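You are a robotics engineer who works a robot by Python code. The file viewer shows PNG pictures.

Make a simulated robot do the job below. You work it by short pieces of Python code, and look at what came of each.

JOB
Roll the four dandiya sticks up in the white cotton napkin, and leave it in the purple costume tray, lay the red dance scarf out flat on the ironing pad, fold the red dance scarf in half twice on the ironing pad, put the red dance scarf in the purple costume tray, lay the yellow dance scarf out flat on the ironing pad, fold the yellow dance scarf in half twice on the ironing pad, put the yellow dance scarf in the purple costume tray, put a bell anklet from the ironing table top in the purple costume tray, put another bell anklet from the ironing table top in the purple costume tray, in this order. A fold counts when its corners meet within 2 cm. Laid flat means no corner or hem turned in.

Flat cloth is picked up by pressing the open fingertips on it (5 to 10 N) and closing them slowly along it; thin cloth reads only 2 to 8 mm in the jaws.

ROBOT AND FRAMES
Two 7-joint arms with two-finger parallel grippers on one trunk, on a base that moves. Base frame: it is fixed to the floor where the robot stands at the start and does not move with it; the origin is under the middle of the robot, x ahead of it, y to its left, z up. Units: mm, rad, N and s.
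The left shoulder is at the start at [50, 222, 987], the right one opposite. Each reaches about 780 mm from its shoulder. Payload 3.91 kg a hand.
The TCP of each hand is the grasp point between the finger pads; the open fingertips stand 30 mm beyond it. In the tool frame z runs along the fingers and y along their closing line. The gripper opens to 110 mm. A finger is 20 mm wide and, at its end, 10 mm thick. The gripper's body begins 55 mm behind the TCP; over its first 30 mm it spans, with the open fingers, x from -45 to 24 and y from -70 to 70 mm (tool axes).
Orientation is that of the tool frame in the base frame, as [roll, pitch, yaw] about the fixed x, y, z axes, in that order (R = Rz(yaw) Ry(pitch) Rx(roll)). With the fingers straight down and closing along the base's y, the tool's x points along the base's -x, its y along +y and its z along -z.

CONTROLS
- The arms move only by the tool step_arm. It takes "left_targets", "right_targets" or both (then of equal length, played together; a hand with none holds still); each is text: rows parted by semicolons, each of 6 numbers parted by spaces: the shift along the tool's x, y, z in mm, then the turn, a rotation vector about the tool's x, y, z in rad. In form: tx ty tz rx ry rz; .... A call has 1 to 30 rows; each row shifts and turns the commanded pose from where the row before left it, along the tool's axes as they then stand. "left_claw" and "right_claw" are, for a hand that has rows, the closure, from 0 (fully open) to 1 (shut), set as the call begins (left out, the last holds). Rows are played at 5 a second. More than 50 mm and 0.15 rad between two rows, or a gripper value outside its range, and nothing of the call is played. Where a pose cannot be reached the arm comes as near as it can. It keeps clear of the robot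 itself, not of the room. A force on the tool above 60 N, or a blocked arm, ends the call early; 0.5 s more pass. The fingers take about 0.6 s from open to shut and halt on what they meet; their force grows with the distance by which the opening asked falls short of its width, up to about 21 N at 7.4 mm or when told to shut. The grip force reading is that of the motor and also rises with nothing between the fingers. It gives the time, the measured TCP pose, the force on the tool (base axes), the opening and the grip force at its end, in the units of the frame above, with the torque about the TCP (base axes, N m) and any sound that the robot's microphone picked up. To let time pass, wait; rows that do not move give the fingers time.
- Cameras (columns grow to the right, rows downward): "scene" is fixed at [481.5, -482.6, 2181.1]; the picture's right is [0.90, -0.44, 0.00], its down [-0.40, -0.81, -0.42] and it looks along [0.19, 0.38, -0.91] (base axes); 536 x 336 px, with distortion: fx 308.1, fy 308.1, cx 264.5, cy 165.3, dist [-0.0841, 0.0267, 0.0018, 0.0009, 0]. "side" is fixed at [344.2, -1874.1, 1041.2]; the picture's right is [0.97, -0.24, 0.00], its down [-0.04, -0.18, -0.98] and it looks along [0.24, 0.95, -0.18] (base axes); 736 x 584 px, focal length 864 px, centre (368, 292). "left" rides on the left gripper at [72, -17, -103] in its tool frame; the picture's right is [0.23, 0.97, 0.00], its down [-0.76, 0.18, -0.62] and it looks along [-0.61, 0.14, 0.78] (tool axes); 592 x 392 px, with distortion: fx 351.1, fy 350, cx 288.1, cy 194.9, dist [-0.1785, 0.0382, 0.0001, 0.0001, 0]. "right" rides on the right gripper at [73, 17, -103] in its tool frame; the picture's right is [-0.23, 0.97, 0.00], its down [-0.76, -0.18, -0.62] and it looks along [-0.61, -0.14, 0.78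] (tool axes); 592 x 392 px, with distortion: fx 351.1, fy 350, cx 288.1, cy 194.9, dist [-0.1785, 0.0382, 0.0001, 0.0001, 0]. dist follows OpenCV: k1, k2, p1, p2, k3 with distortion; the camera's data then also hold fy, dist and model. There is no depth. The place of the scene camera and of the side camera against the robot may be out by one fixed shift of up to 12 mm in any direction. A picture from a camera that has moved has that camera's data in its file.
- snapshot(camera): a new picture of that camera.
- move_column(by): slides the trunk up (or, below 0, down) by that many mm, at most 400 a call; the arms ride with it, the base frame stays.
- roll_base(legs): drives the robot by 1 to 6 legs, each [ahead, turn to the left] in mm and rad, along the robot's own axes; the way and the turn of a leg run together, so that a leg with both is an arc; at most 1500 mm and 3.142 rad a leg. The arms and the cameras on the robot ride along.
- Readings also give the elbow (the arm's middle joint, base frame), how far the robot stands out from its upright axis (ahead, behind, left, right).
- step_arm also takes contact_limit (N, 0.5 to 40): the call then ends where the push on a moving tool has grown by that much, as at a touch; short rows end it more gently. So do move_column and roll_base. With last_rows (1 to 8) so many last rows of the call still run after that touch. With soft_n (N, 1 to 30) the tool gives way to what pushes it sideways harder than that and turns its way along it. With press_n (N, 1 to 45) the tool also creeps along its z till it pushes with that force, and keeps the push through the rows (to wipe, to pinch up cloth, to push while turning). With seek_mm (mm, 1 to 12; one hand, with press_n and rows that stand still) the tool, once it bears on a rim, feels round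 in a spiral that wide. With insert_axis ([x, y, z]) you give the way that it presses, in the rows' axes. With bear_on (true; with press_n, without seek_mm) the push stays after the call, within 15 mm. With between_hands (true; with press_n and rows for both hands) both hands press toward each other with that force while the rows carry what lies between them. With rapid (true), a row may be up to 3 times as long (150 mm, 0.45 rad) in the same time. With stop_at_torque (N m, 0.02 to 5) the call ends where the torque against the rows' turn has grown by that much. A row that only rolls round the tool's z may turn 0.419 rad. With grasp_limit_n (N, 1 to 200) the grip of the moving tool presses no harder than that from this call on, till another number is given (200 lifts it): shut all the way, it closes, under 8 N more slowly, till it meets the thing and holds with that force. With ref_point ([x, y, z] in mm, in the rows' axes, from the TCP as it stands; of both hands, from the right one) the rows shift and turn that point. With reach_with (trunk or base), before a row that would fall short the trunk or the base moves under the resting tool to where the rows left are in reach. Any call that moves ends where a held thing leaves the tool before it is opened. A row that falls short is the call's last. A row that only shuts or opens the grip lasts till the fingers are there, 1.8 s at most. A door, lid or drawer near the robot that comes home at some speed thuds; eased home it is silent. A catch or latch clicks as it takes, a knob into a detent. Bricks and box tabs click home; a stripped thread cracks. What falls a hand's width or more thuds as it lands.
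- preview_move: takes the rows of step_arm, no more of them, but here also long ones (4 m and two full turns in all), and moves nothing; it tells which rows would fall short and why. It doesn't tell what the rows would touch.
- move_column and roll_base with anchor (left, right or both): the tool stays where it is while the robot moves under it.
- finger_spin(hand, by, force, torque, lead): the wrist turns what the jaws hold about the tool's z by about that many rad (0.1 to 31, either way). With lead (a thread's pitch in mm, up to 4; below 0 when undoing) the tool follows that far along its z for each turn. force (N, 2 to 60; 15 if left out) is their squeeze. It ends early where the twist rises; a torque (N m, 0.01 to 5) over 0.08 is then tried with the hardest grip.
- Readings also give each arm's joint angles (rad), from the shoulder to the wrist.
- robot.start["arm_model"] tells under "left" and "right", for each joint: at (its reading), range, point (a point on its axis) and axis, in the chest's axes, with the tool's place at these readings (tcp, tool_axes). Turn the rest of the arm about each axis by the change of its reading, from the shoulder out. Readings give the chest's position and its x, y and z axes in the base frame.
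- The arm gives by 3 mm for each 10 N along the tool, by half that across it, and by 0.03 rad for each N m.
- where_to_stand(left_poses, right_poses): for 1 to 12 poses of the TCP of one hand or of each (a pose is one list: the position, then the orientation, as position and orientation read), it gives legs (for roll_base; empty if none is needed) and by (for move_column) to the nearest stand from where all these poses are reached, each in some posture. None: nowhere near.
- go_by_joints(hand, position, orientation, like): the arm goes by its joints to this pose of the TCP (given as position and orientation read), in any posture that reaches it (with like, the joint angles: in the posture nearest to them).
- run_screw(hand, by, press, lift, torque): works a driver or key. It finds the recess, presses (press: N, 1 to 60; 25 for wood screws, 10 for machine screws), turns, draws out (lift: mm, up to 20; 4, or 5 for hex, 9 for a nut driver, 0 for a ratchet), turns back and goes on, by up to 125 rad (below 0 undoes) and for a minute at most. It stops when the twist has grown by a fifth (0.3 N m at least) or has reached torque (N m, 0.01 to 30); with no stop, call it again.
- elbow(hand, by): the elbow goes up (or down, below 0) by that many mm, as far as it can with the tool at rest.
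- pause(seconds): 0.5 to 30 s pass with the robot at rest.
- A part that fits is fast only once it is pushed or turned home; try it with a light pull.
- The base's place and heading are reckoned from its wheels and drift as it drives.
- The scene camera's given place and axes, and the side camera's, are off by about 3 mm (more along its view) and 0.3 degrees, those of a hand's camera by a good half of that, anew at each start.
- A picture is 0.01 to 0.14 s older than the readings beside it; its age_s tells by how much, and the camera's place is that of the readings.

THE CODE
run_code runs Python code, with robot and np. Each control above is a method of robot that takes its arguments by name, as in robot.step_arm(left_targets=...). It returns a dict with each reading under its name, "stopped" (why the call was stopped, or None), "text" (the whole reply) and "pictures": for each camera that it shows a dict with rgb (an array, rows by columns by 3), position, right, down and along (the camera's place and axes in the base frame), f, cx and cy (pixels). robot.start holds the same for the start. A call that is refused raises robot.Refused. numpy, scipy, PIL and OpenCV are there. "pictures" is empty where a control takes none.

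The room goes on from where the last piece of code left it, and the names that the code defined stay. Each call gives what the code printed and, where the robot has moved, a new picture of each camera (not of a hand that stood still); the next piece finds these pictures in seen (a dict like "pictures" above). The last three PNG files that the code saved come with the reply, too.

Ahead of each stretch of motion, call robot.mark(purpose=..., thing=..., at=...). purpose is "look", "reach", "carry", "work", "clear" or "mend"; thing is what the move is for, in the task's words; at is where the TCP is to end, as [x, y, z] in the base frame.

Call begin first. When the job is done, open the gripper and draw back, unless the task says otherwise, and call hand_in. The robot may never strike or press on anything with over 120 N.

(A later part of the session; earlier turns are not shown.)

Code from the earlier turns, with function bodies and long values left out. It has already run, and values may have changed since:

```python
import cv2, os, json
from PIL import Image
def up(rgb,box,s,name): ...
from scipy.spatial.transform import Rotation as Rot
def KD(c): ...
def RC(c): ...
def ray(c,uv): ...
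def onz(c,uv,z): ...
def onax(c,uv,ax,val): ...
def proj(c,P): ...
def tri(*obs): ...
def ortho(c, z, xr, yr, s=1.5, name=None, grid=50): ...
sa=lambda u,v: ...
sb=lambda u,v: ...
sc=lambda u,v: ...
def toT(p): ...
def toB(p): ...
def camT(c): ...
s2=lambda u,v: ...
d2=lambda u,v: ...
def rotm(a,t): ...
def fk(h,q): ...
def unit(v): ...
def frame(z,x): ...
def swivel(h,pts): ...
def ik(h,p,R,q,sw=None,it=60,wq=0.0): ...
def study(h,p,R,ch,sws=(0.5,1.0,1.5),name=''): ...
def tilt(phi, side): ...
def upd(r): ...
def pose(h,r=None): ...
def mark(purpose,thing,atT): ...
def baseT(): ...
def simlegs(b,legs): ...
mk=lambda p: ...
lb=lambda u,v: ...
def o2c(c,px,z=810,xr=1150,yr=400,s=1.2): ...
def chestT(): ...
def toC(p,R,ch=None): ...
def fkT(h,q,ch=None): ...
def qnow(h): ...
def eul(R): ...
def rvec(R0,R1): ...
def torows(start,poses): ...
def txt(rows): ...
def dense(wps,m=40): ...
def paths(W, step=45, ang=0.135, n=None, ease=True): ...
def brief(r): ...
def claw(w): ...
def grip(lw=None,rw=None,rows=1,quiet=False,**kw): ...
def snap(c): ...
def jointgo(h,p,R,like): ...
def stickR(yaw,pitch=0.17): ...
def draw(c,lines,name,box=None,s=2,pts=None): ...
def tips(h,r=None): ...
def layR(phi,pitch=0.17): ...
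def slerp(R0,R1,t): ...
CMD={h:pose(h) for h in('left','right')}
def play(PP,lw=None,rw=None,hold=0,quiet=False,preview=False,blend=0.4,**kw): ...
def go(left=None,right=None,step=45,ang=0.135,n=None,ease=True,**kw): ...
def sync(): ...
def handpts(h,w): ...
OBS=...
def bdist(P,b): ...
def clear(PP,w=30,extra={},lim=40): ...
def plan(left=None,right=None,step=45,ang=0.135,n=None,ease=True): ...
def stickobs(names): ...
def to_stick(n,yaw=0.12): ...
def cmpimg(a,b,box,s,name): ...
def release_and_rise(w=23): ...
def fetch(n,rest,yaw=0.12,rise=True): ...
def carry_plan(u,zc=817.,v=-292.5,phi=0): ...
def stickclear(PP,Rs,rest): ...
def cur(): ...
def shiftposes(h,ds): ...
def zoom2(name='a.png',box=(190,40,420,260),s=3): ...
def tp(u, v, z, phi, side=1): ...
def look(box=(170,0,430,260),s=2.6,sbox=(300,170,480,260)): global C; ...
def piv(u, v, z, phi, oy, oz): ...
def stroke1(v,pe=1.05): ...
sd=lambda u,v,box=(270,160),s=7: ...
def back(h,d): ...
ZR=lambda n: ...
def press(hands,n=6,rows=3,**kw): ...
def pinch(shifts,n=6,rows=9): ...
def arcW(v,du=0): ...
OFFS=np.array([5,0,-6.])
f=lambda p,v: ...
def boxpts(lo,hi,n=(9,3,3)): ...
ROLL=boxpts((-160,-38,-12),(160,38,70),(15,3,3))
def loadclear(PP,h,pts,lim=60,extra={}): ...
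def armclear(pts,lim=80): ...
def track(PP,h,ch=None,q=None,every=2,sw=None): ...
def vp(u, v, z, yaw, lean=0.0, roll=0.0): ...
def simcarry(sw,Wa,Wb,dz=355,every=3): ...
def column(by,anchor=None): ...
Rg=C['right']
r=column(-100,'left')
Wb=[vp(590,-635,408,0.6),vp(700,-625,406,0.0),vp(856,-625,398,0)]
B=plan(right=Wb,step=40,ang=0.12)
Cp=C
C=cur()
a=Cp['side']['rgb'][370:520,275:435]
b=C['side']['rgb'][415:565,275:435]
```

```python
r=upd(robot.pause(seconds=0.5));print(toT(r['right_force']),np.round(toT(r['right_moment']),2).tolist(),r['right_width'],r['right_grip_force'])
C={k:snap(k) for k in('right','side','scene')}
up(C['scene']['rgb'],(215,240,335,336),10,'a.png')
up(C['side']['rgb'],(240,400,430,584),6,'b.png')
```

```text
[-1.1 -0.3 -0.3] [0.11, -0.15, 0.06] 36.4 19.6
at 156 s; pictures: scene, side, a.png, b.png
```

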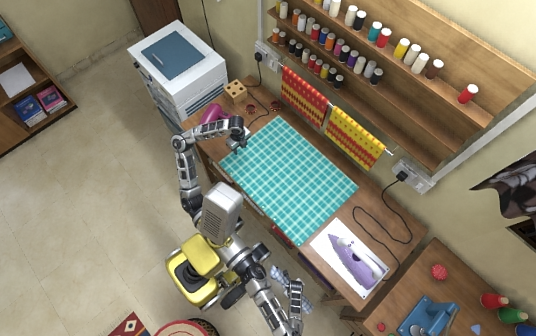

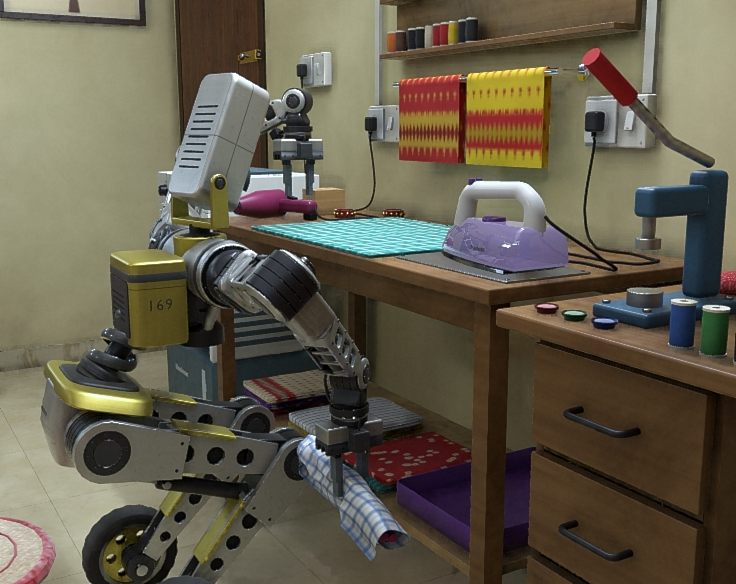

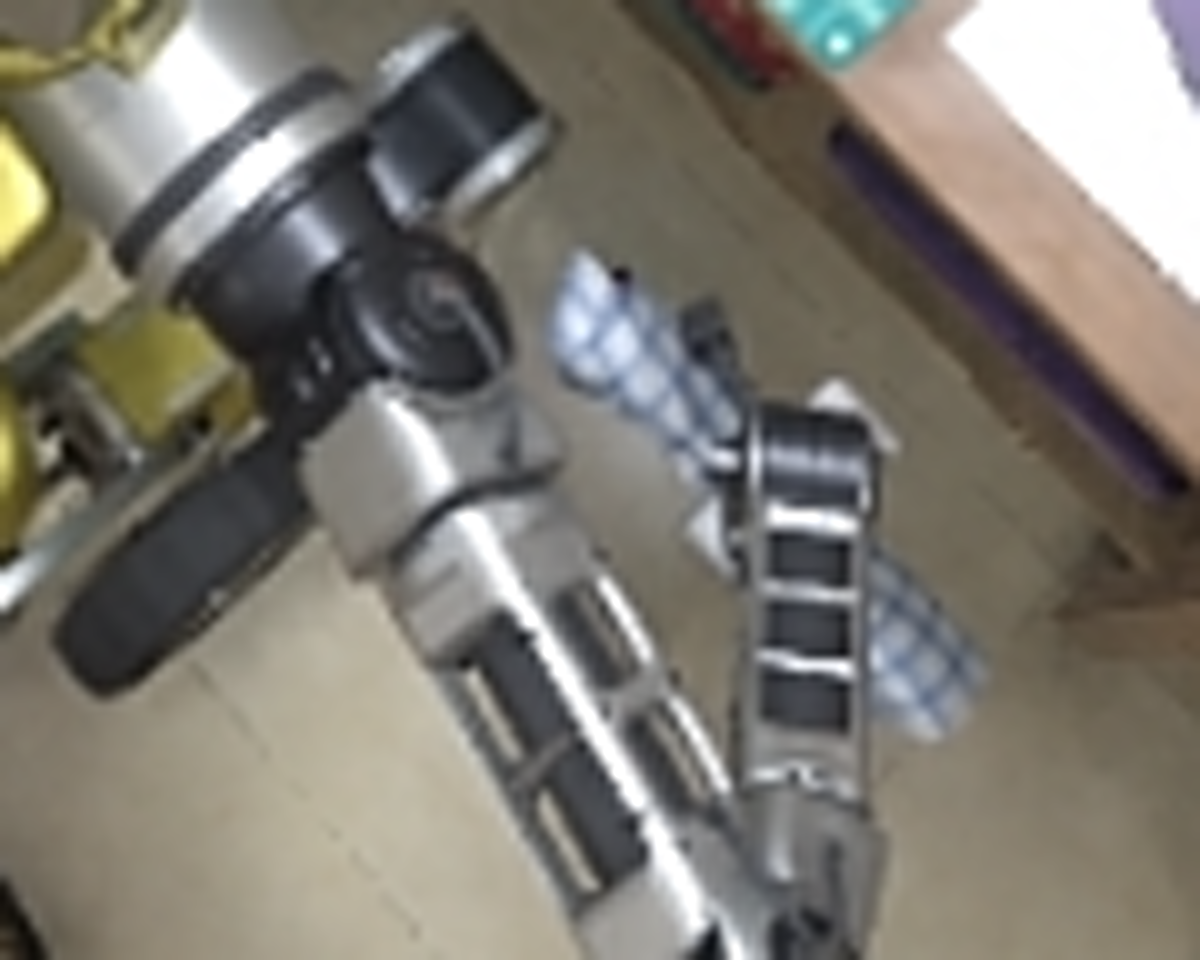

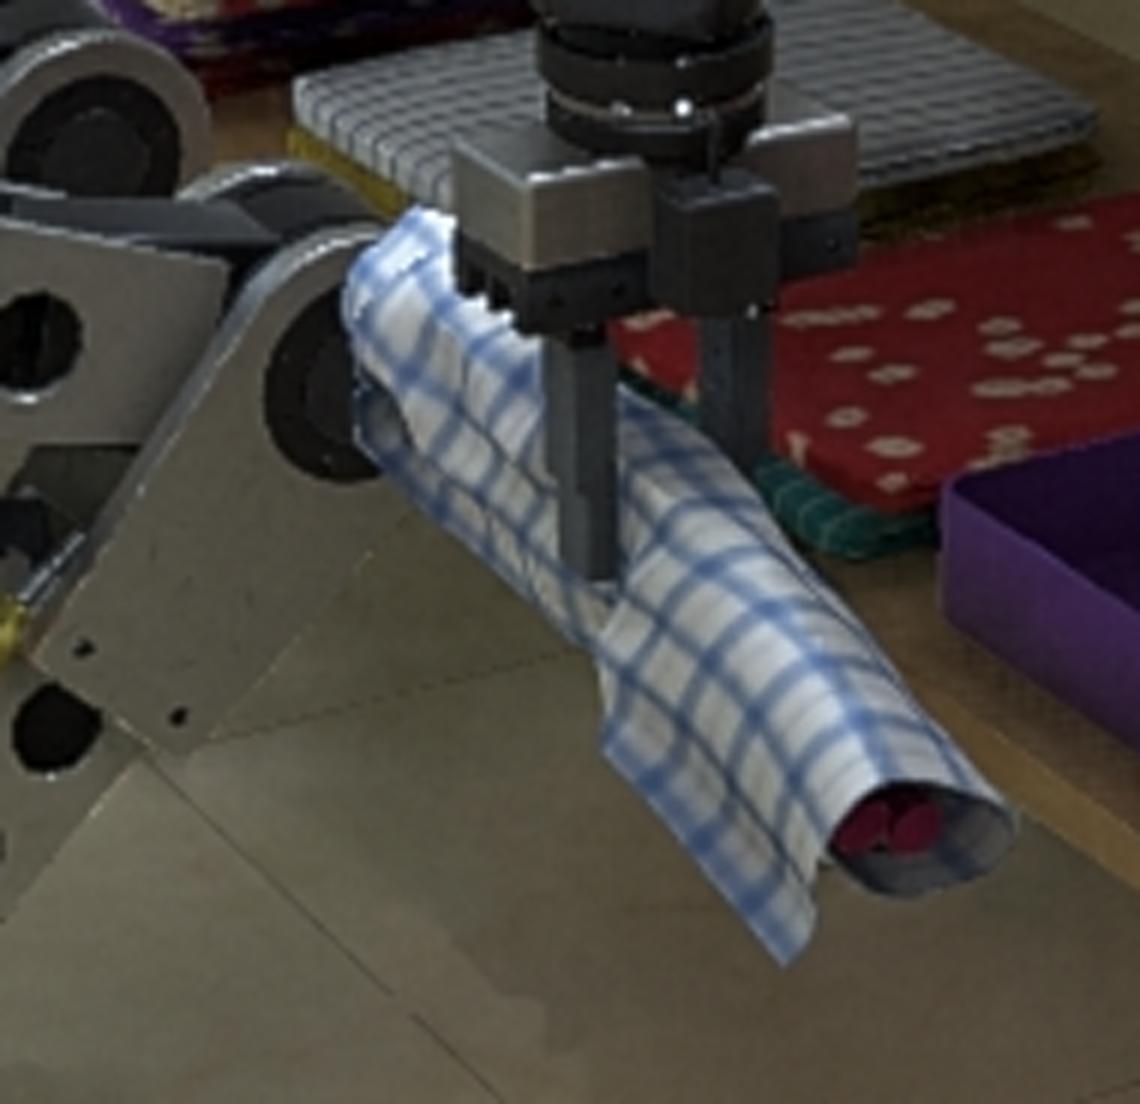

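```python
OBS['base']=((54,-546,0),(636,36,432))
def vb(u,v,z,yaw,beta,roll=0):
    p,R=vp(u,v,z,yaw,0,roll);R=R@Rot.from_euler('y',-beta).as_matrix();return (np.array([u,v,z],float)-R[:,2]*30,R)
Ry=Rot.from_euler('y',0.245).as_matrix();ROLL2=(ROLL-[0,0,15])@Ry.T+[0,0,15]
print(ROLL2[0],ROLL2[-1])
H=np.pi/2
Wb=[vb(507,-648,432,H,0),vb(512,-712,432,H-0.1,0.05),vb(560,-700,412,0.75,0.2),vb(690,-650,400,0.0,0.22),vb(856,-630,398,0,0.18)]
B=plan(right=Wb,step=40,ang=0.12);clear(B,38,lim=50);loadclear(B,'right',ROLL2,50)
for sw in(2.17,2.5,2.8):
    q,e,pts=ik('right',*toC(*CMD['right']),qnow('right'),sw);print('sw',sw,np.round(q,2).tolist(),e,fkT('right',q)[2][3]);track(B,'right',q=q,every=4)
```

```text
[-161.8  -38.    27.6] [168.6  38.   29.5]
right 20 rows, near: {'apron': (42, 6), 'tray': (44, 18)}
load near {'base': (-12, 0), 'tray': (-5, 19), 'shelf': (47, 19)}
sw 2.17 [0.85, 1.88, -1.69, 2.42, -2.11, 0.9, -0.88] 0.013375713774420048 [ 324.1 -766.   813.6]
0 [ 506.9 -647.7  461. ] [0.87, 1.96, -1.62, 2.44, -1.98, 0.94, -0.98] e0 sw2.13 el [ 307.5 -759.3  827.5] {'apron': 76}
4 [ 532.1 -704.9  454.1] [0.9, 1.89, -1.57, 2.25, -1.92, 1.04, -0.73] e0 sw2.08 el [ 322.4 -765.7  813.2] {'apron': 52}
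8 [ 567.7 -694.8  441.1] [0.94, 1.67, -1.53, 2.14, -1.9, 1.25, -0.19] e0 sw1.95 el [ 371.7 -775.7  774.8] {'table': 68, 'apron': 32}
12 [ 651.  -665.8  433.5] [1.01, 1.37, -1.45, 1.86, -1.75, 1.4, 0.23] e0 sw1.76 el [ 447.3 -767.3  728.8] {'table': 46, 'legR': 61, 'apron': 4}
16 [ 767.5 -641.4  428.5] [1.11, 1.01, -1.4, 1.39, -1.7, 1.5, 0.35] e0 sw1.59 el [ 540.  -722.5  692.9] {'table': 36, 'iron': 79, 'legR': 57, 'apron': -12}
19 [ 861.4 -630.   427.5] [1.21, 0.66, -1.4, 0.82, -1.72, 1.52, 0.14] e0 sw1.50 el [ 615.8 -649.2  683.5] {'table': 21, 'iron': 66, 'apron': -24}
sw 2.5 [-0.04, 1.96, -0.98, 2.42, -2.18, 0.63, -0.64] 0.0025585927269191127 [ 394.6 -759.8  865.2]
0 [ 506.9 -647.7  461. ] [-0.03, 2.08, -0.95, 2.44, -2.04, 0.57, -0.73] e0 sw2.56 el [ 395.9 -745.8  898.8] {'apron': 76}
4 [ 532.1 -704.9  454.1] [-0.07, 2.04, -0.85, 2.25, -1.85, 0.67, -0.57] e0 sw2.51 el [ 402.2 -750.8  887.4] {'table': 62, 'apron': 50}
8 [ 567.7 -694.8  441.1] [-0.12, 1.77, -0.58, 2.14, -1.83, 1.07, -0.14] e0 sw2.15 el [ 402.1 -772.   815.1] {'table': 53, 'apron': 26}
12 [ 651.  -665.8  433.5] [0.16, 1.17, -0.38, 1.86, -1.98, 1.71, 0.14] e0 sw1.36 el [ 418.4 -749.3  648.3] {'legR': 73, 'apron': 32}
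16 [ 767.5 -641.4  428.5] [0.62, 0.79, -0.55, 1.39, -2.17, 1.86, 0.22] e0 sw1.00 el [ 520.9 -686.   601.7] {'apron': 51}
19 [ 861.4 -630.   427.5] [0.96, 0.53, -0.67, 0.82, -2.31, 1.75, 0.03] e0 sw0.87 el [ 607.2 -622.7  628.8] {'table': 62, 'apron': 25}
sw 2.8 [-0.48, 2.15, -0.7, 2.42, -2.4, 0.42, -0.26] 0.01636961977803266 [ 464.1 -736.   895.9]
0 [ 506.9 -647.7  461. ] [-0.44, 2.29, -0.75, 2.44, -2.34, 0.3, -0.28] e0 sw2.90 el [ 473.5 -712.5  930.4] {'table': 56, 'apron': 67}
4 [ 532.1 -704.9  454.1] [-0.63, 2.41, -0.66, 2.25, -2.04, 0.18, -0.12] e0 sw3.07 el [ 520.5 -688.9  930.9] {'table': 18, 'iron': 65, 'apron': 31}
8 [ 567.7 -694.8  441.1] [-0.83, 2.53, -0.44, 2.14, -1.44, 0.24, -0.05] e0 sw3.10 el [ 571.4 -660.3  914.8] {'table': -33, 'iron': 14, 'ironh': 75, 'apron': -21}
12 [ 651.  -665.8  433.5] [-0.95, 2.45, -0.09, 1.86, -0.98, 0.57, 0.03] e0 sw2.82 el [ 579.2 -673.3  885.1] {'table': -69, 'iron': -22, 'ironh': 35, 'apron': -65}
16 [ 767.5 -641.4  428.5] [-1.15, 2.57, 0.18, 1.39, -0.64, 0.82, 0.05] e39 sw2.74 el [ 620.6 -642.7  852.3] {'table': -70, 'iron': -60, 'ironh': -20, 'apron': -23}
17 [ 806.6 -636.6  428.1] [-1.15, 2.57, 0.26, 1.22, -0.62, 0.91, 0.02] e109 sw2.67 el [ 621.3 -641.3  853. ] {'table': -74, 'iron': -68, 'ironh': -41, 'apron': -7}
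18 [ 845.7 -631.9  427.7] [-1.15, 2.57, 0.33, 1.04, -0.58, 1.0, -0.02] e184 sw2.61 el [ 621.7 -640.3  853.6] {'table': -70, 'iron': -73, 'ironh': -57, 'apron': 7}
19 [ 861.4 -630.   427.5] [-1.15, 2.57, 0.35, 0.97, -0.56, 1.03, -0.04] e215 sw2.60 el [ 621.9 -640.   853.8] {'table': -72, 'iron': -77, 'ironh': -60, 'apron': 11}
at 156 s; pictures: none, as the robot has not moved
```

```python
Wb=[vb(507,-646,434,H,0),vb(512,-712,434,H-0.1,0.05),vb(555,-700,412,0.75,0.2),vb(632,-660,402,0.1,0.22)]
B=plan(right=Wb,step=35,ang=0.12);clear(B,38,lim=50);loadclear(B,'right',ROLL2,50);track(B,'right',every=4)
r=play(B)
up(snap('side')['rgb'],(270,280,560,584),4,'b.png')
```

```text
right 16 rows, near: {'apron': (43, 7)}
load near {'base': (-15, 0), 'tray': (11, 15)}
0 [ 506.5 -644.6  457.6] [0.87, 1.94, -1.63, 2.44, -2.01, 0.94, -0.96] e0 sw2.13 el [ 310.3 -760.6  824.8] {'apron': 78}
4 [ 525.5 -706.4  457.6] [0.9, 1.92, -1.57, 2.26, -1.91, 1.01, -0.82] e0 sw2.10 el [ 313.7 -762.3  820.5] {'apron': 57}
8 [ 554.6 -697.4  443.7] [0.93, 1.73, -1.54, 2.18, -1.92, 1.2, -0.29] e0 sw1.98 el [ 357.7 -774.3  785. ] {'table': 73, 'apron': 39}
12 [ 605.4 -674.6  435.5] [0.98, 1.52, -1.49, 2.01, -1.8, 1.34, 0.15] e0 sw1.84 el [ 410.6 -774.6  749.1] {'table': 56, 'legR': 74, 'apron': 17}
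15 [ 638.5 -659.3  431.3] [1.01, 1.4, -1.47, 1.89, -1.73, 1.38, 0.39] e0 sw1.78 el [ 440.8 -769.   731.7] {'table': 50, 'legR': 64, 'apron': 8}
t=159.5 stop=None
 l p[715.5 -19.2 909.1] z[0.0, -0.0, -1.0] x[-0.0, 1.0, -0.0] F[-0.5 -1.5 -0.4] w43.8 g0.1 q[2.61, 0.74, -1.93, 1.48, 2.3, -2.01, -0.78] el[524.6 151.2 965. ]
 r p[ 635.4 -659.3  431.3] z[-0.23, -0.02, -0.97] x[0.97, 0.1, -0.23] F[-10.8  -0.2   1.1] w21.2 g20.7 q[0.93, 1.4, -1.39, 1.9, -1.74, 1.4, 0.39] el[ 438.6 -769.3  729. ]
 chest z 768 right joints allow a turn about the tool's z of: [2.618, -3.316]
at 160 s; pictures: scene, right, side, b.png
```

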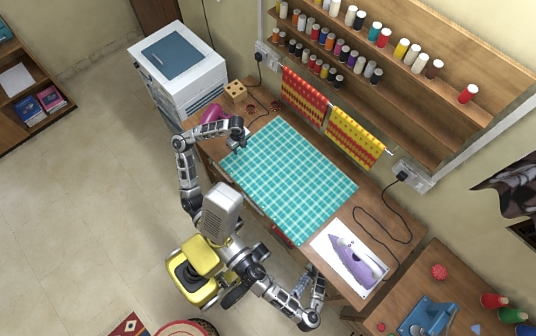

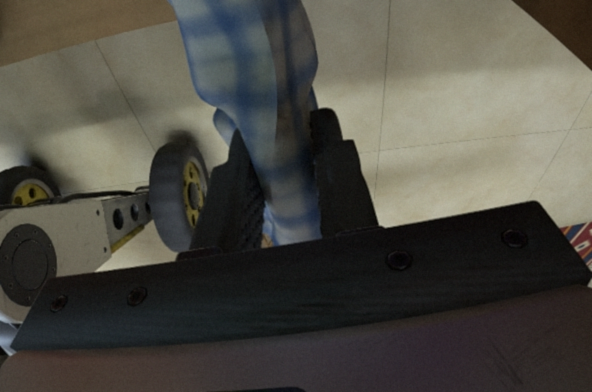

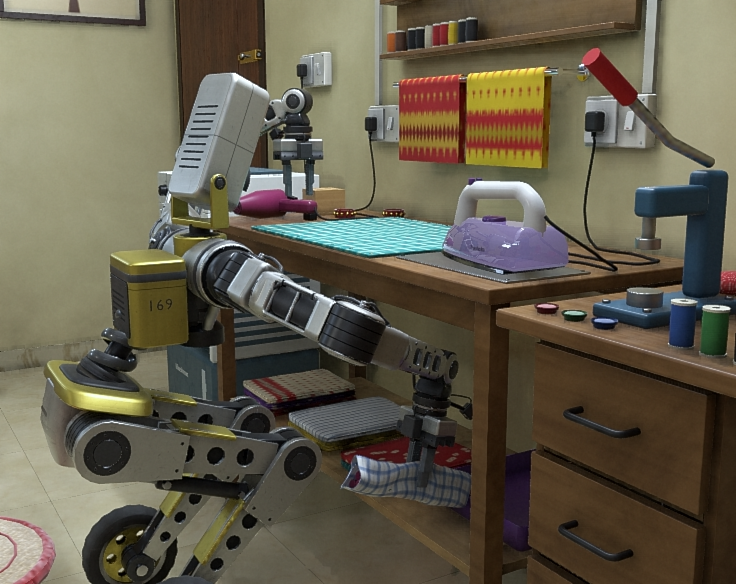

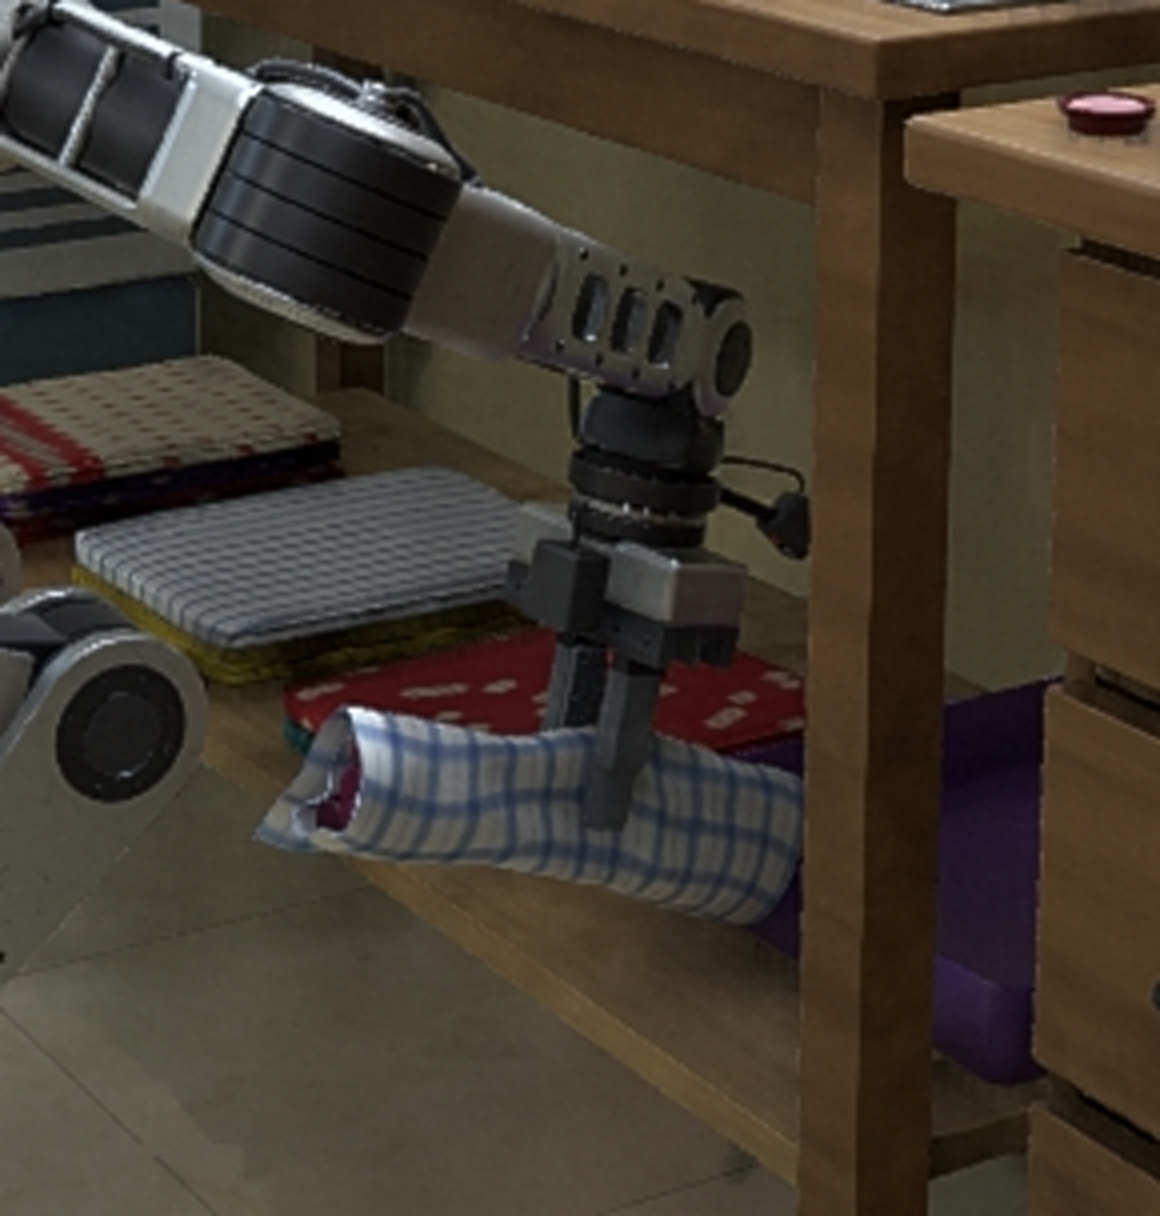

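```python
C={k:snap(k) for k in('right','side','scene')}
Ds=dict(C['side']);Ds['position']=Ds['position']+OFFS
g=lambda u,v:(270+(u+.5)/4-.5,280+(v+.5)/4-.5)
print('tray FR rim',onz(Ds,g(1000,985),345),'FR bottom',onz(Ds,g(1005,1082),297),'back-left rim',onz(Ds,g(1062,680),345),'left rim',onz(Ds,g(760,745),345))
print('orig FL',onz(Ds,sc(594,541),345),'orig BL',onz(Ds,sc(1000,443),345))
for n,p,v in [('near top',(355,710),-675),('near bottom',(330,850),-675),('near stick',(340,810),-675),('far bottom',(755,922),-648),('far top',(800,775),-648),('mid bottom',(600,885),-660),('mid top',(590,730),-660)]: print(n,onax(Ds,g(*p),1,v))
up(C['side']['rgb'],(330,420,540,570),6,'a.png')
im=C['right']['rgb'].astype(float);Image.fromarray(cv2.resize(np.clip(255*(im/255)**0.55,0,255).astype(np.uint8),None,fx=2,fy=2)).save('b.png')
```

```text
tray FR rim [ 760.2 -801.3  345. ] FR bottom [ 765.6 -800.7  297. ] back-left rim [1033.2 -531.5  345. ] left rim [ 834.9 -522.6  345. ]
orig FL [ 683.8 -519.3  345. ] orig BL [1038.5 -518.5  345. ]
near top [ 503.6 -675.   482.1]
near bottom [ 491.1 -675.   420.9]
near stick [ 496.1 -675.   438.1]
far bottom [ 739.8 -648.   318.6]
far top [ 764.8 -648.   387.9]
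mid bottom [ 641.8 -660.   364.5]
mid top [ 635.4 -660.   441.1]
at 162 s; pictures: a.png, b.png
```

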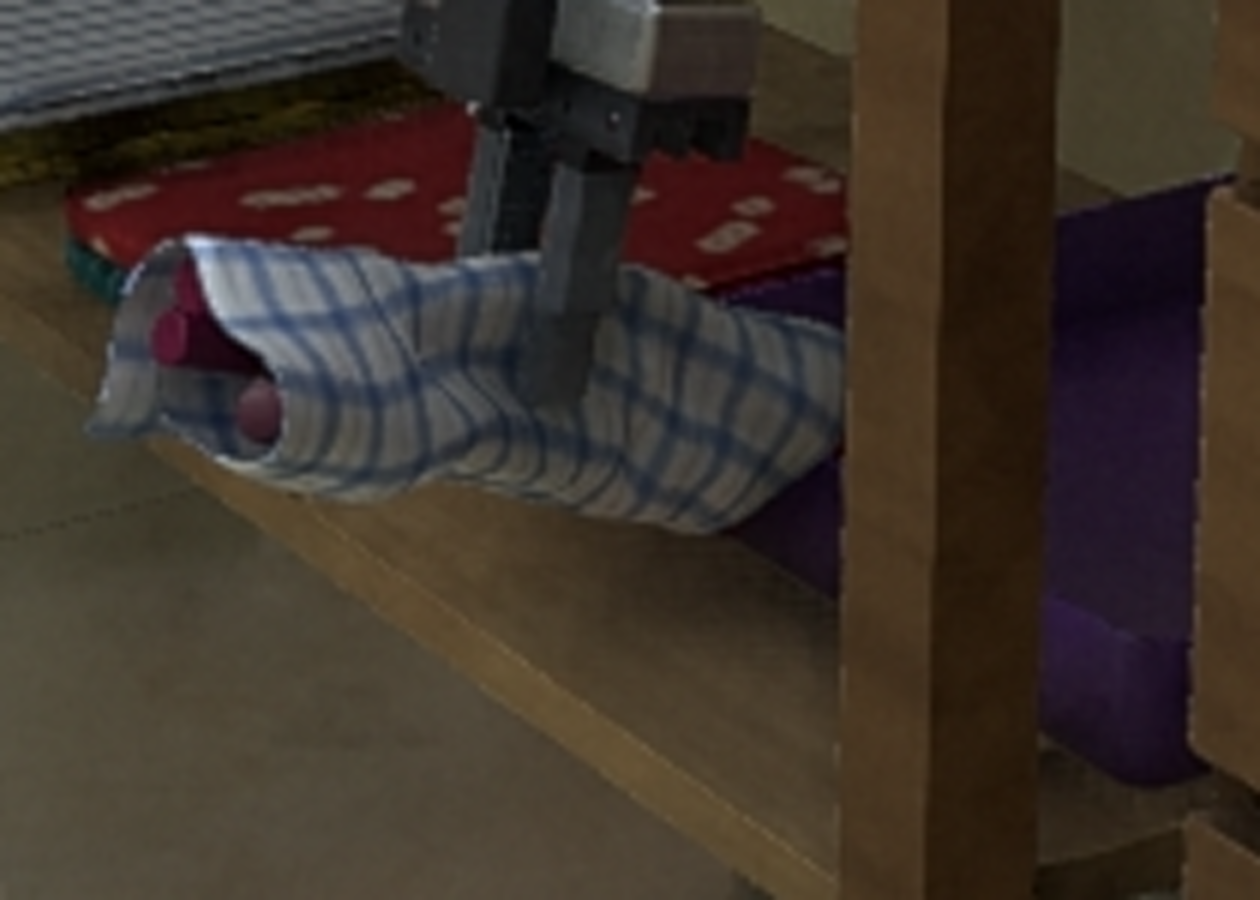

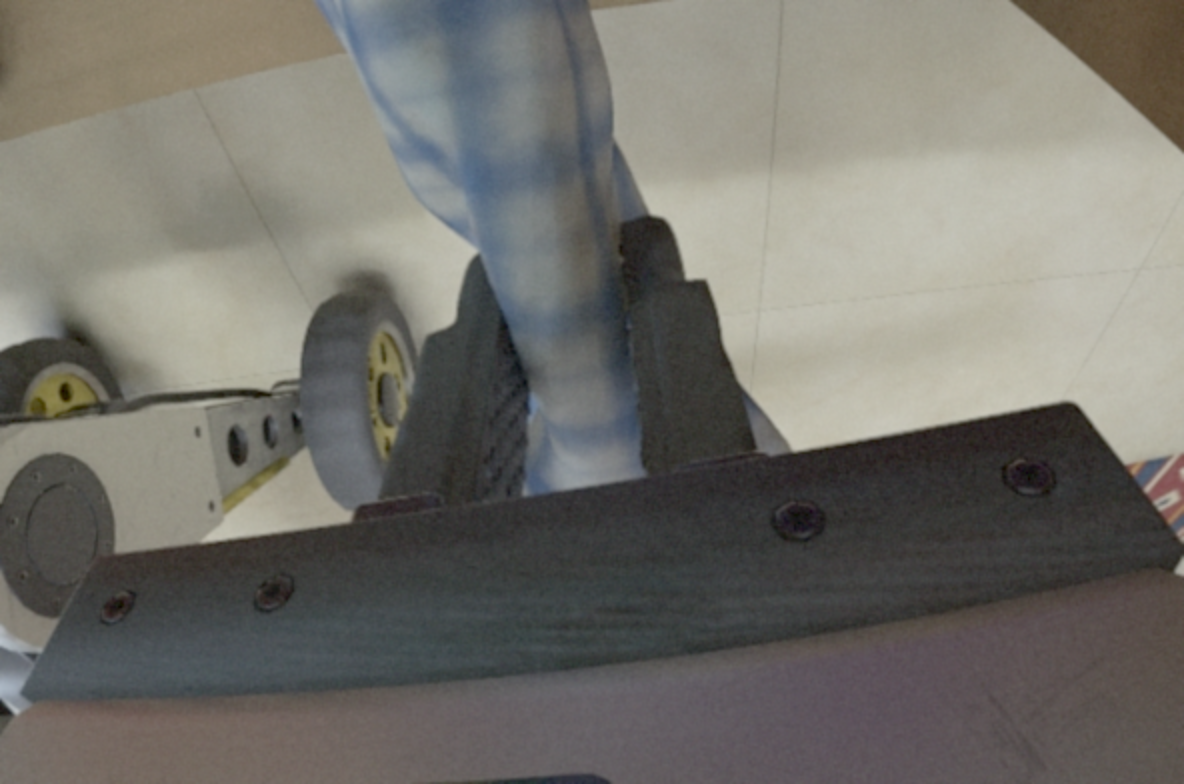

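```python
mark('mend','rolled napkin',vb(618,-660,412,0.1,0.0)[0])
r=go(right=[vb(622,-660,404,0.1,0.16),vb(614,-660,412,0.1,-0.03)],n=6)
C={k:snap(k) for k in('right','side')}
up(C['side']['rgb'],(310,400,540,570),6,'a.png')
```

```text
t=164.1 stop=None
 l p[715.8 -19.4 909.2] z[0.0, -0.0, -1.0] x[-0.0, 1.0, -0.0] F[-0.3 -1.6 -0.4] w43.8 g0.1 q[2.61, 0.74, -1.93, 1.48, 2.3, -2.01, -0.78] el[524.6 151.2 965. ]
 r p[ 614.  -660.2  440.9] z[0.04, 0.0, -1.0] x[0.99, 0.1, 0.04] F[-1.  -0.6 -2.2] w20.8 g21.1 q[0.87, 1.64, -1.42, 2.13, -1.87, 1.05, 0.46] el[ 382.2 -776.5  770. ]
 chest z 768 right joints allow a turn about the tool's z of: [2.443, -3.316]
at 164 s; pictures: scene, right, side, a.png
```

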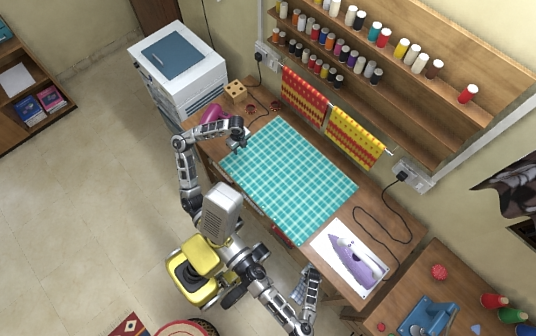

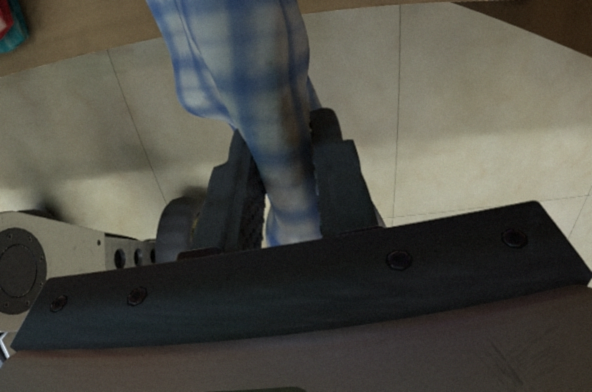

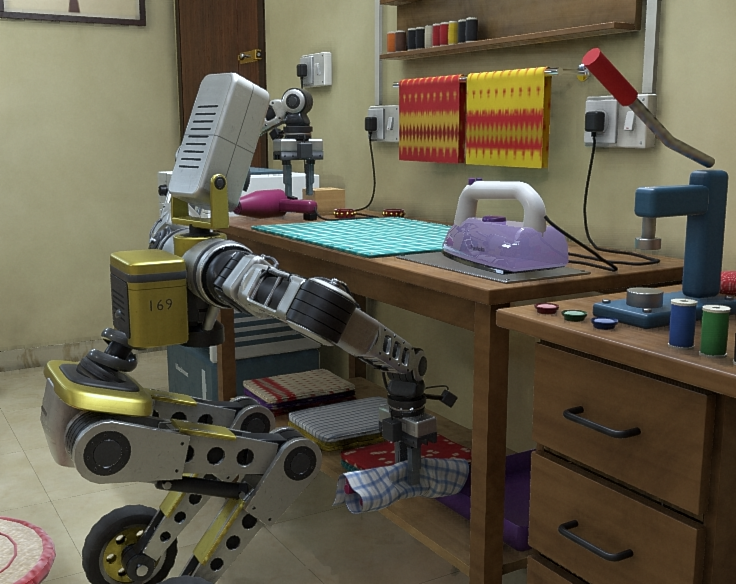

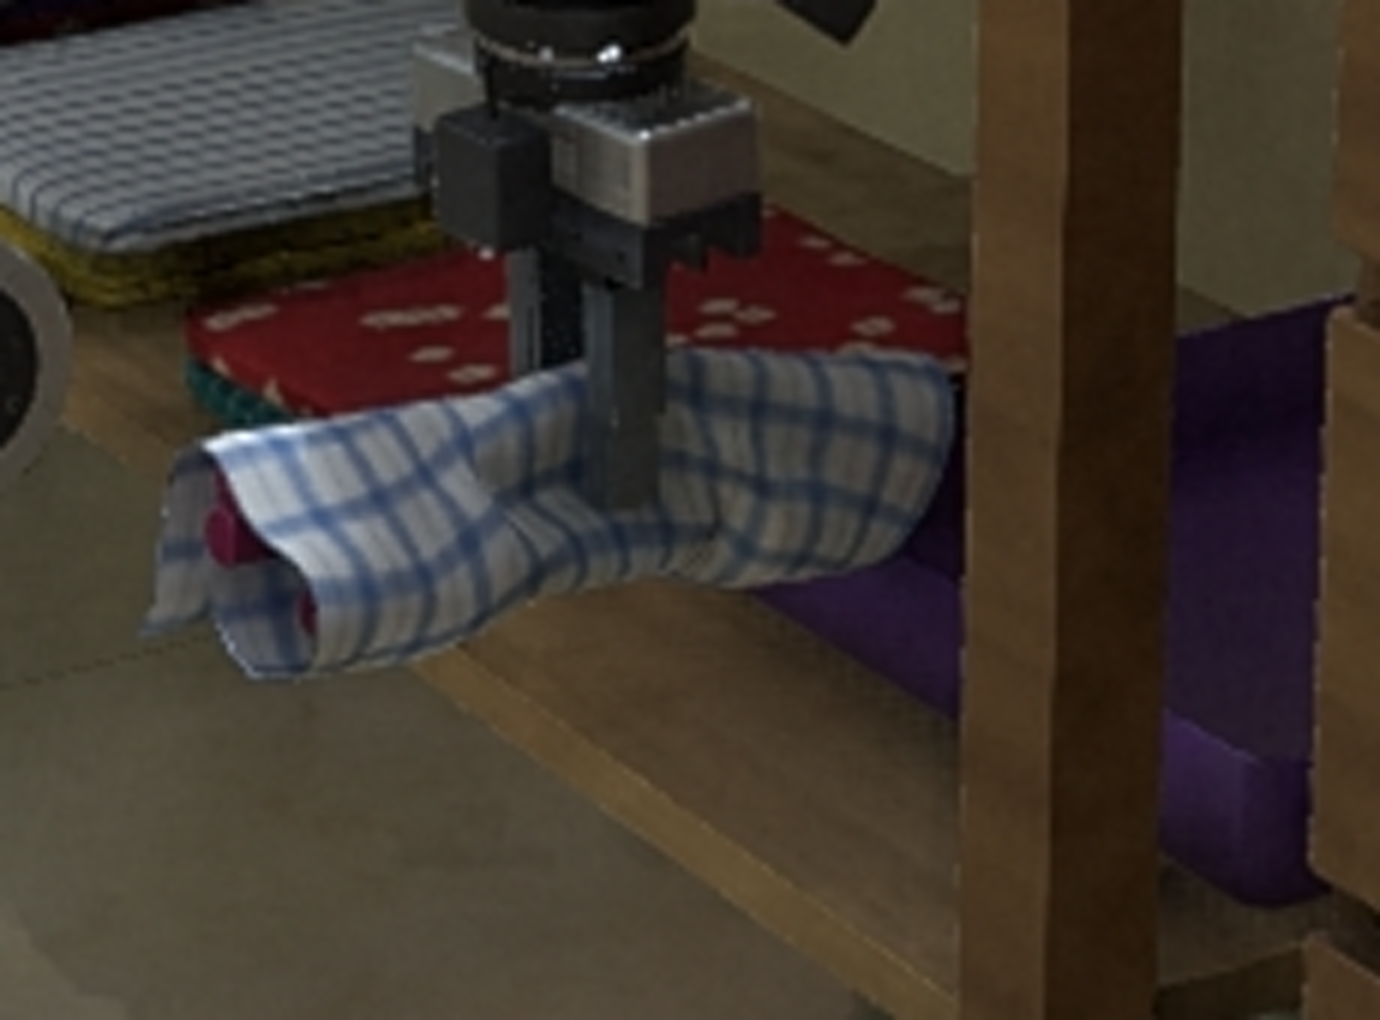

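```python
Ds=dict(C['side']);Ds['position']=Ds['position']+OFFS
g2=lambda u,v:(310+(u+.5)/6-.5,400+(v+.5)/6-.5)
for n,p,v in [('near top',(205,440),-675),('near bottom',(270,680),-690),('near stick',(225,535),-675),('near hem',(140,635),-650),('far bottom',(880,565),-655),('far top',(945,370),-648),('mid bottom',(720,590),-675)]: print(n,onax(Ds,g2(*p),1,v))
print('apron bottom',onax(Ds,g(815,203),1,-822),onax(Ds,g(815,203),0,640),'leg front',onax(Ds,g(815,400),1,-822))
OBS['tray']=((755,-803,300),(1110,-520,347))
ROLL3=boxpts((-160,-38,-12),(155,38,75),(15,3,3))
B1=plan(right=[vb(670,-630,411,0.03,-0.03)],step=30);q=track(B1,'right',every=1);loadclear(B1,'right',ROLL3,50)
for sw in(1.1,0.9):
    q2,e,pts=ik('right',*toC(*B1['right'][-1]),q,sw);print(sw,np.round(q2,2).tolist(),e,fkT('right',q2)[2][3])
    B2=paths({'right':[B1['right'][-1],vb(800,-625,408,0,-0.05),vb(922,-622,404,0,-0.08),vb(924,-590,340,0,-0.08)]},40);track(B2,'right',q=q2,every=2)
```

```text
near top [ 474.8 -675.   459.4]
near bottom [ 487.3 -690.   389.6]
near stick [ 481.2 -675.   429.3]
near hem [ 466.7 -650.   392.3]
far bottom [ 728.7 -655.   357.1]
far top [ 758.  -648.   413.8]
mid bottom [ 653.5 -675.   373.4]
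apron bottom [ 631.4 -822.   719.9] [ 640.  -810.9  716.6] leg front [ 633.7 -822.   638. ]
0 [ 625.3 -653.7  441.4] [0.88, 1.59, -1.4, 2.12, -1.87, 1.09, 0.49] e0 sw1.87 el [ 392.3 -776.1  761.6] {'table': 57, 'apron': 19}
1 [ 643.6 -643.8  441.2] [0.9, 1.52, -1.38, 2.08, -1.87, 1.14, 0.54] e0 sw1.81 el [ 408.9 -774.8  749.2] {'table': 52, 'apron': 12}
2 [ 661.8 -634.   441.1] [0.92, 1.45, -1.37, 2.04, -1.87, 1.19, 0.58] e0 sw1.76 el [ 425.9 -772.   737.5] {'table': 49, 'apron': 6}
3 [ 669.1 -630.   441. ] [0.92, 1.42, -1.36, 2.02, -1.87, 1.2, 0.59] e0 sw1.74 el [ 432.8 -770.5  733. ] {'table': 47, 'apron': 4}
load near {'tray': (22, 3), 'base': (47, 3)}
1.1 [-0.05, 0.97, -0.06, 2.02, -2.18, 1.7, 0.35] 0.0005074699660130529 [ 392.  -722.5  597.3]
0 [ 692.2 -629.1  440.4] [0.07, 0.93, -0.14, 1.95, -2.2, 1.72, 0.34] e0 sw1.05 el [ 413.5 -716.2  590.5] {'apron': 33}
2 [ 763.4 -626.4  438.8] [0.38, 0.8, -0.32, 1.68, -2.28, 1.74, 0.27] e0 sw0.92 el [ 477.8 -690.2  579.1] {'apron': 48}
4 [ 834.5 -624.1  436.8] [0.64, 0.66, -0.43, 1.35, -2.36, 1.7, 0.17] e0 sw0.82 el [ 539.6 -657.9  585.7] {'apron': 56}
6 [ 905.7 -622.3  434.4] [0.9, 0.5, -0.51, 0.9, -2.44, 1.58, 0.02] e0 sw0.73 el [ 602.7 -615.9  615.5] {'table': 71, 'apron': 37}
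8 [ 921.2 -596.4  382.6] [0.94, 0.37, -0.55, 0.65, -2.49, 1.4, -0.01] e0 sw0.70 el [ 621.  -580.8  614.6] {'table': 65, 'apron': 29}
9 [ 921.6 -590.   369.9] [0.94, 0.34, -0.56, 0.6, -2.49, 1.36, -0.02] e0 sw0.70 el [ 623.4 -573.3  613.5] {'table': 64, 'apron': 29}
0.9 [-0.05, 0.8, 0.05, 2.02, -2.3, 1.83, 0.25] 0.010480634861612763 [ 390.5 -692.4  560.7]
0 [ 692.2 -629.1  440.4] [0.05, 0.79, -0.02, 1.95, -2.32, 1.84, 0.24] e0 sw0.87 el [ 412.7 -688.7  558.5] {'apron': 36}
2 [ 763.4 -626.4  438.8] [0.35, 0.7, -0.2, 1.68, -2.39, 1.82, 0.19] e0 sw0.78 el [ 478.3 -669.8  558.7] {'apron': 54}
4 [ 834.5 -624.1  436.8] [0.6, 0.59, -0.32, 1.35, -2.46, 1.75, 0.11] e0 sw0.70 el [ 540.4 -643.   572.7] {'apron': 63}
6 [ 905.7 -622.3  434.4] [0.88, 0.45, -0.41, 0.9, -2.54, 1.6, -0.02] e0 sw0.62 el [ 603.4 -606.7  608.5] {'table': 75, 'apron': 41}
8 [ 921.2 -596.4  382.6] [0.92, 0.34, -0.45, 0.65, -2.58, 1.42, -0.04] e0 sw0.60 el [ 620.8 -574.4  610.2] {'table': 67, 'apron': 32}
9 [ 921.6 -590.   369.9] [0.92, 0.31, -0.46, 0.6, -2.59, 1.38, -0.04] e0 sw0.59 el [ 623.1 -567.4  609.6] {'table': 67, 'apron': 31}
at 164 s; pictures: none, as the robot has not moved
```

```python
OBS['apron']=((634,-860,719),(660,335,770))
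mark('carry','rolled napkin',(920,-590,365))
r=go(right=[vb(630,-652,413,0.07,-0.12),vb(690,-628,411,0.0,-0.14)],step=25)
print(qnow('right'))
if qnow('right')[1]<1.5:
    r=upd(robot.elbow(hand='right',by=-160));brief(r)
C={k:snap(k) for k in('right','side')}
up(C['side']['rgb'],(330,380,560,570),6,'a.png')
```

```text
t=165.7 stop=None
 l p[715.8 -19.4 909.1] z[0.0, -0.0, -1.0] x[-0.0, 1.0, -0.0] F[-0.3 -1.7 -0.3] w43.8 g0.0 q[2.61, 0.74, -1.93, 1.48, 2.3, -2.01, -0.78] el[524.6 151.2 965. ]
 r p[ 686.2 -627.6  440.4] z[0.14, -0.0, -0.99] x[0.99, 0.0, 0.14] F[-1.6  0.3 -2.6] w20.8 g20.5 q[0.9, 1.42, -1.35, 2.04, -1.96, 1.11, 0.67] el[ 432.  -770.4  732. ]
 chest z 768 right joints allow a turn about the tool's z of: [2.269, -3.665]
[ 0.9  1.4 -1.4  2.  -2.   1.1  0.7]
t=168.2 stop=None
 l p[715.8 -19.4 909.2] z[0.0, -0.0, -1.0] x[-0.0, 1.0, -0.0] F[ 0.3 -1.7 -0.8] w43.8 g0.1 q[2.61, 0.74, -1.93, 1.47, 2.3, -2.01, -0.79] el[525.2 150.  964. ]
 r p[ 686.2 -628.1  440.2] z[0.14, -0.0, -0.99] x[0.99, 0.0, 0.14] F[-1.2  0.6 -1.5] w20.8 g20.2 q[-0.07, 0.86, 0.02, 2.04, -2.3, 1.68, 0.31] el[ 387.3 -703.   571. ]
 chest z 766
at 168 s; pictures: scene, right, side, a.png
```

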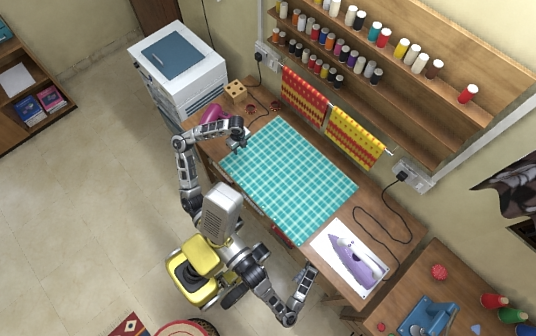

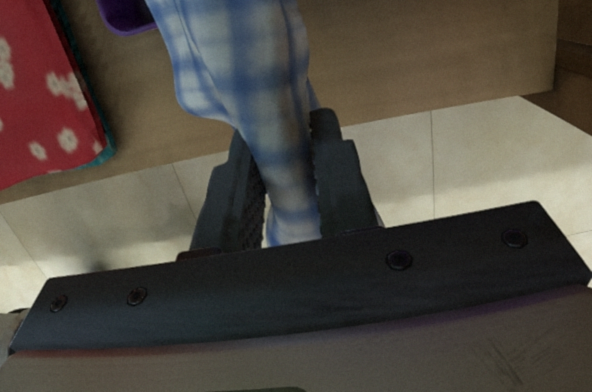

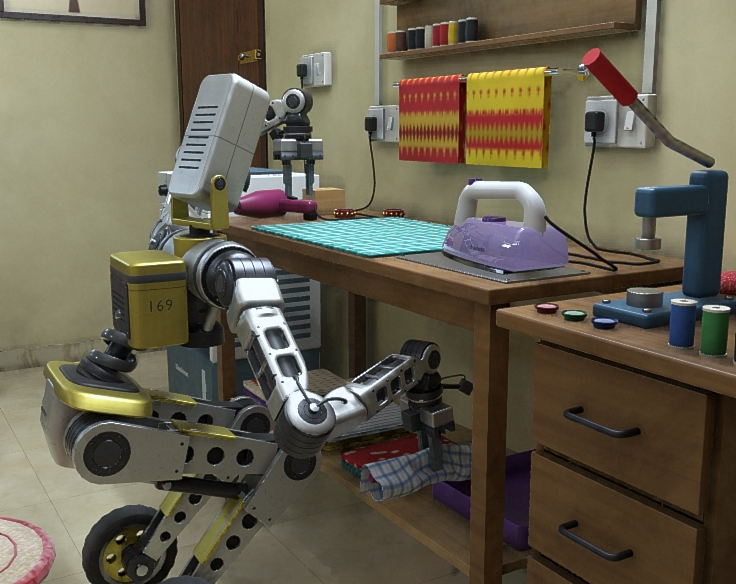

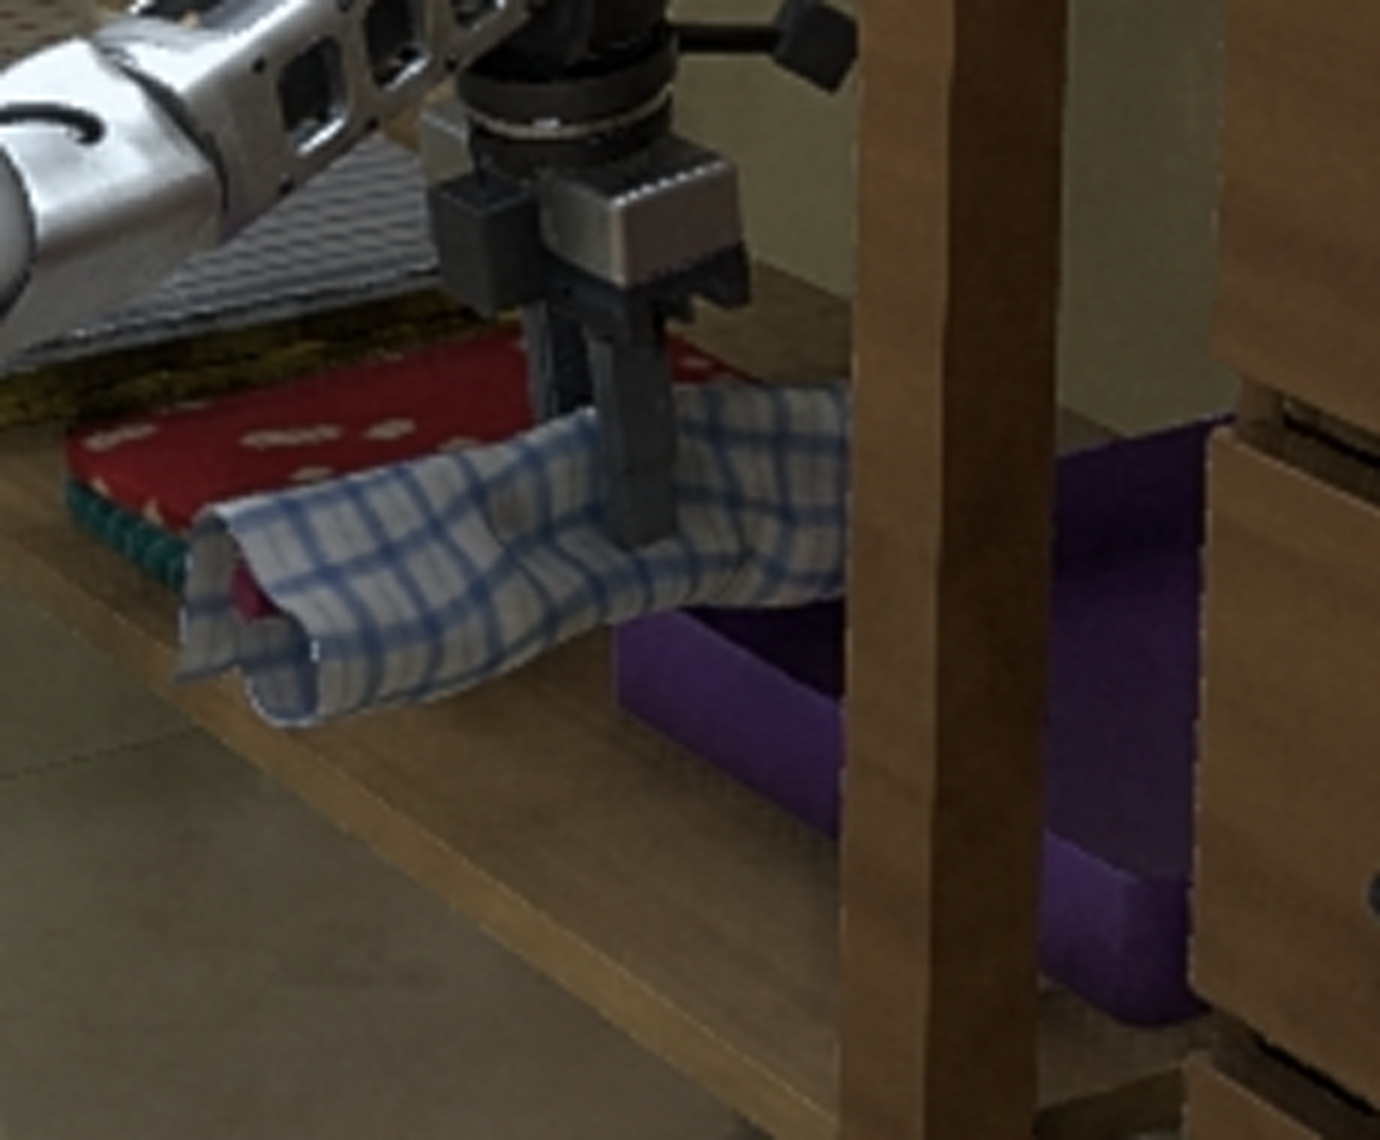

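```python
B=plan(right=[vb(800,-628,413,0,-0.14),vb(926,-632,410,0,-0.13)],step=32);track(B,'right',every=3);clear(B,21,lim=50)
r=play(B)
C={k:snap(k) for k in('right','side')}
def gam(im,g=0.6): return np.clip(255*(im/255.)**g,0,255).astype(np.uint8)
up(gam(C['side']['rgb']),(370,380,600,570),6,'a.png');up(gam(C['right']['rgb']),(0,0,592,300),2,'b.png')
```

```text
0 [ 705.  -627.9  441. ] [0.02, 0.84, -0.04, 1.98, -2.3, 1.7, 0.3] e0 sw0.94 el [ 405.8 -699.8  568. ] {'apron': 37}
3 [ 793.1 -628.   442.7] [0.41, 0.73, -0.25, 1.63, -2.37, 1.71, 0.21] e0 sw0.81 el [ 489.  -674.2  566.5] {'apron': 55}
6 [ 881.1 -630.7  440.7] [0.74, 0.56, -0.39, 1.16, -2.46, 1.62, 0.06] e0 sw0.70 el [ 569.7 -635.1  591.1] {'apron': 60}
8 [ 922.1 -632.   439.7] [0.93, 0.47, -0.45, 0.84, -2.51, 1.53, -0.04] e0 sw0.65 el [ 609.9 -609.3  618.5] {'table': 67, 'apron': 43}
right 9 rows, near: {}
t=170.5 stop=None
 l p[715.7 -19.5 909.2] z[0.0, -0.0, -1.0] x[-0.0, 1.0, -0.0] F[ 0.1 -1.9 -0.5] w43.8 g0.0 q[2.62, 0.74, -1.93, 1.47, 2.3, -2.01, -0.79] el[525.2 150.  964. ]
 r p[ 922.1 -632.2  439.5] z[0.13, 0.0, -0.99] x[0.99, 0.0, 0.13] F[-2.7  1.2 -2. ] w20.8 g20.6 q[0.93, 0.48, -0.47, 0.84, -2.48, 1.52, -0.03] el[ 609.5 -611.3  619. ]
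 chest z 766 right joints allow a turn about the tool's z of: [3.142, -3.142]
at 171 s; pictures: scene, right, side, a.png, b.png
```

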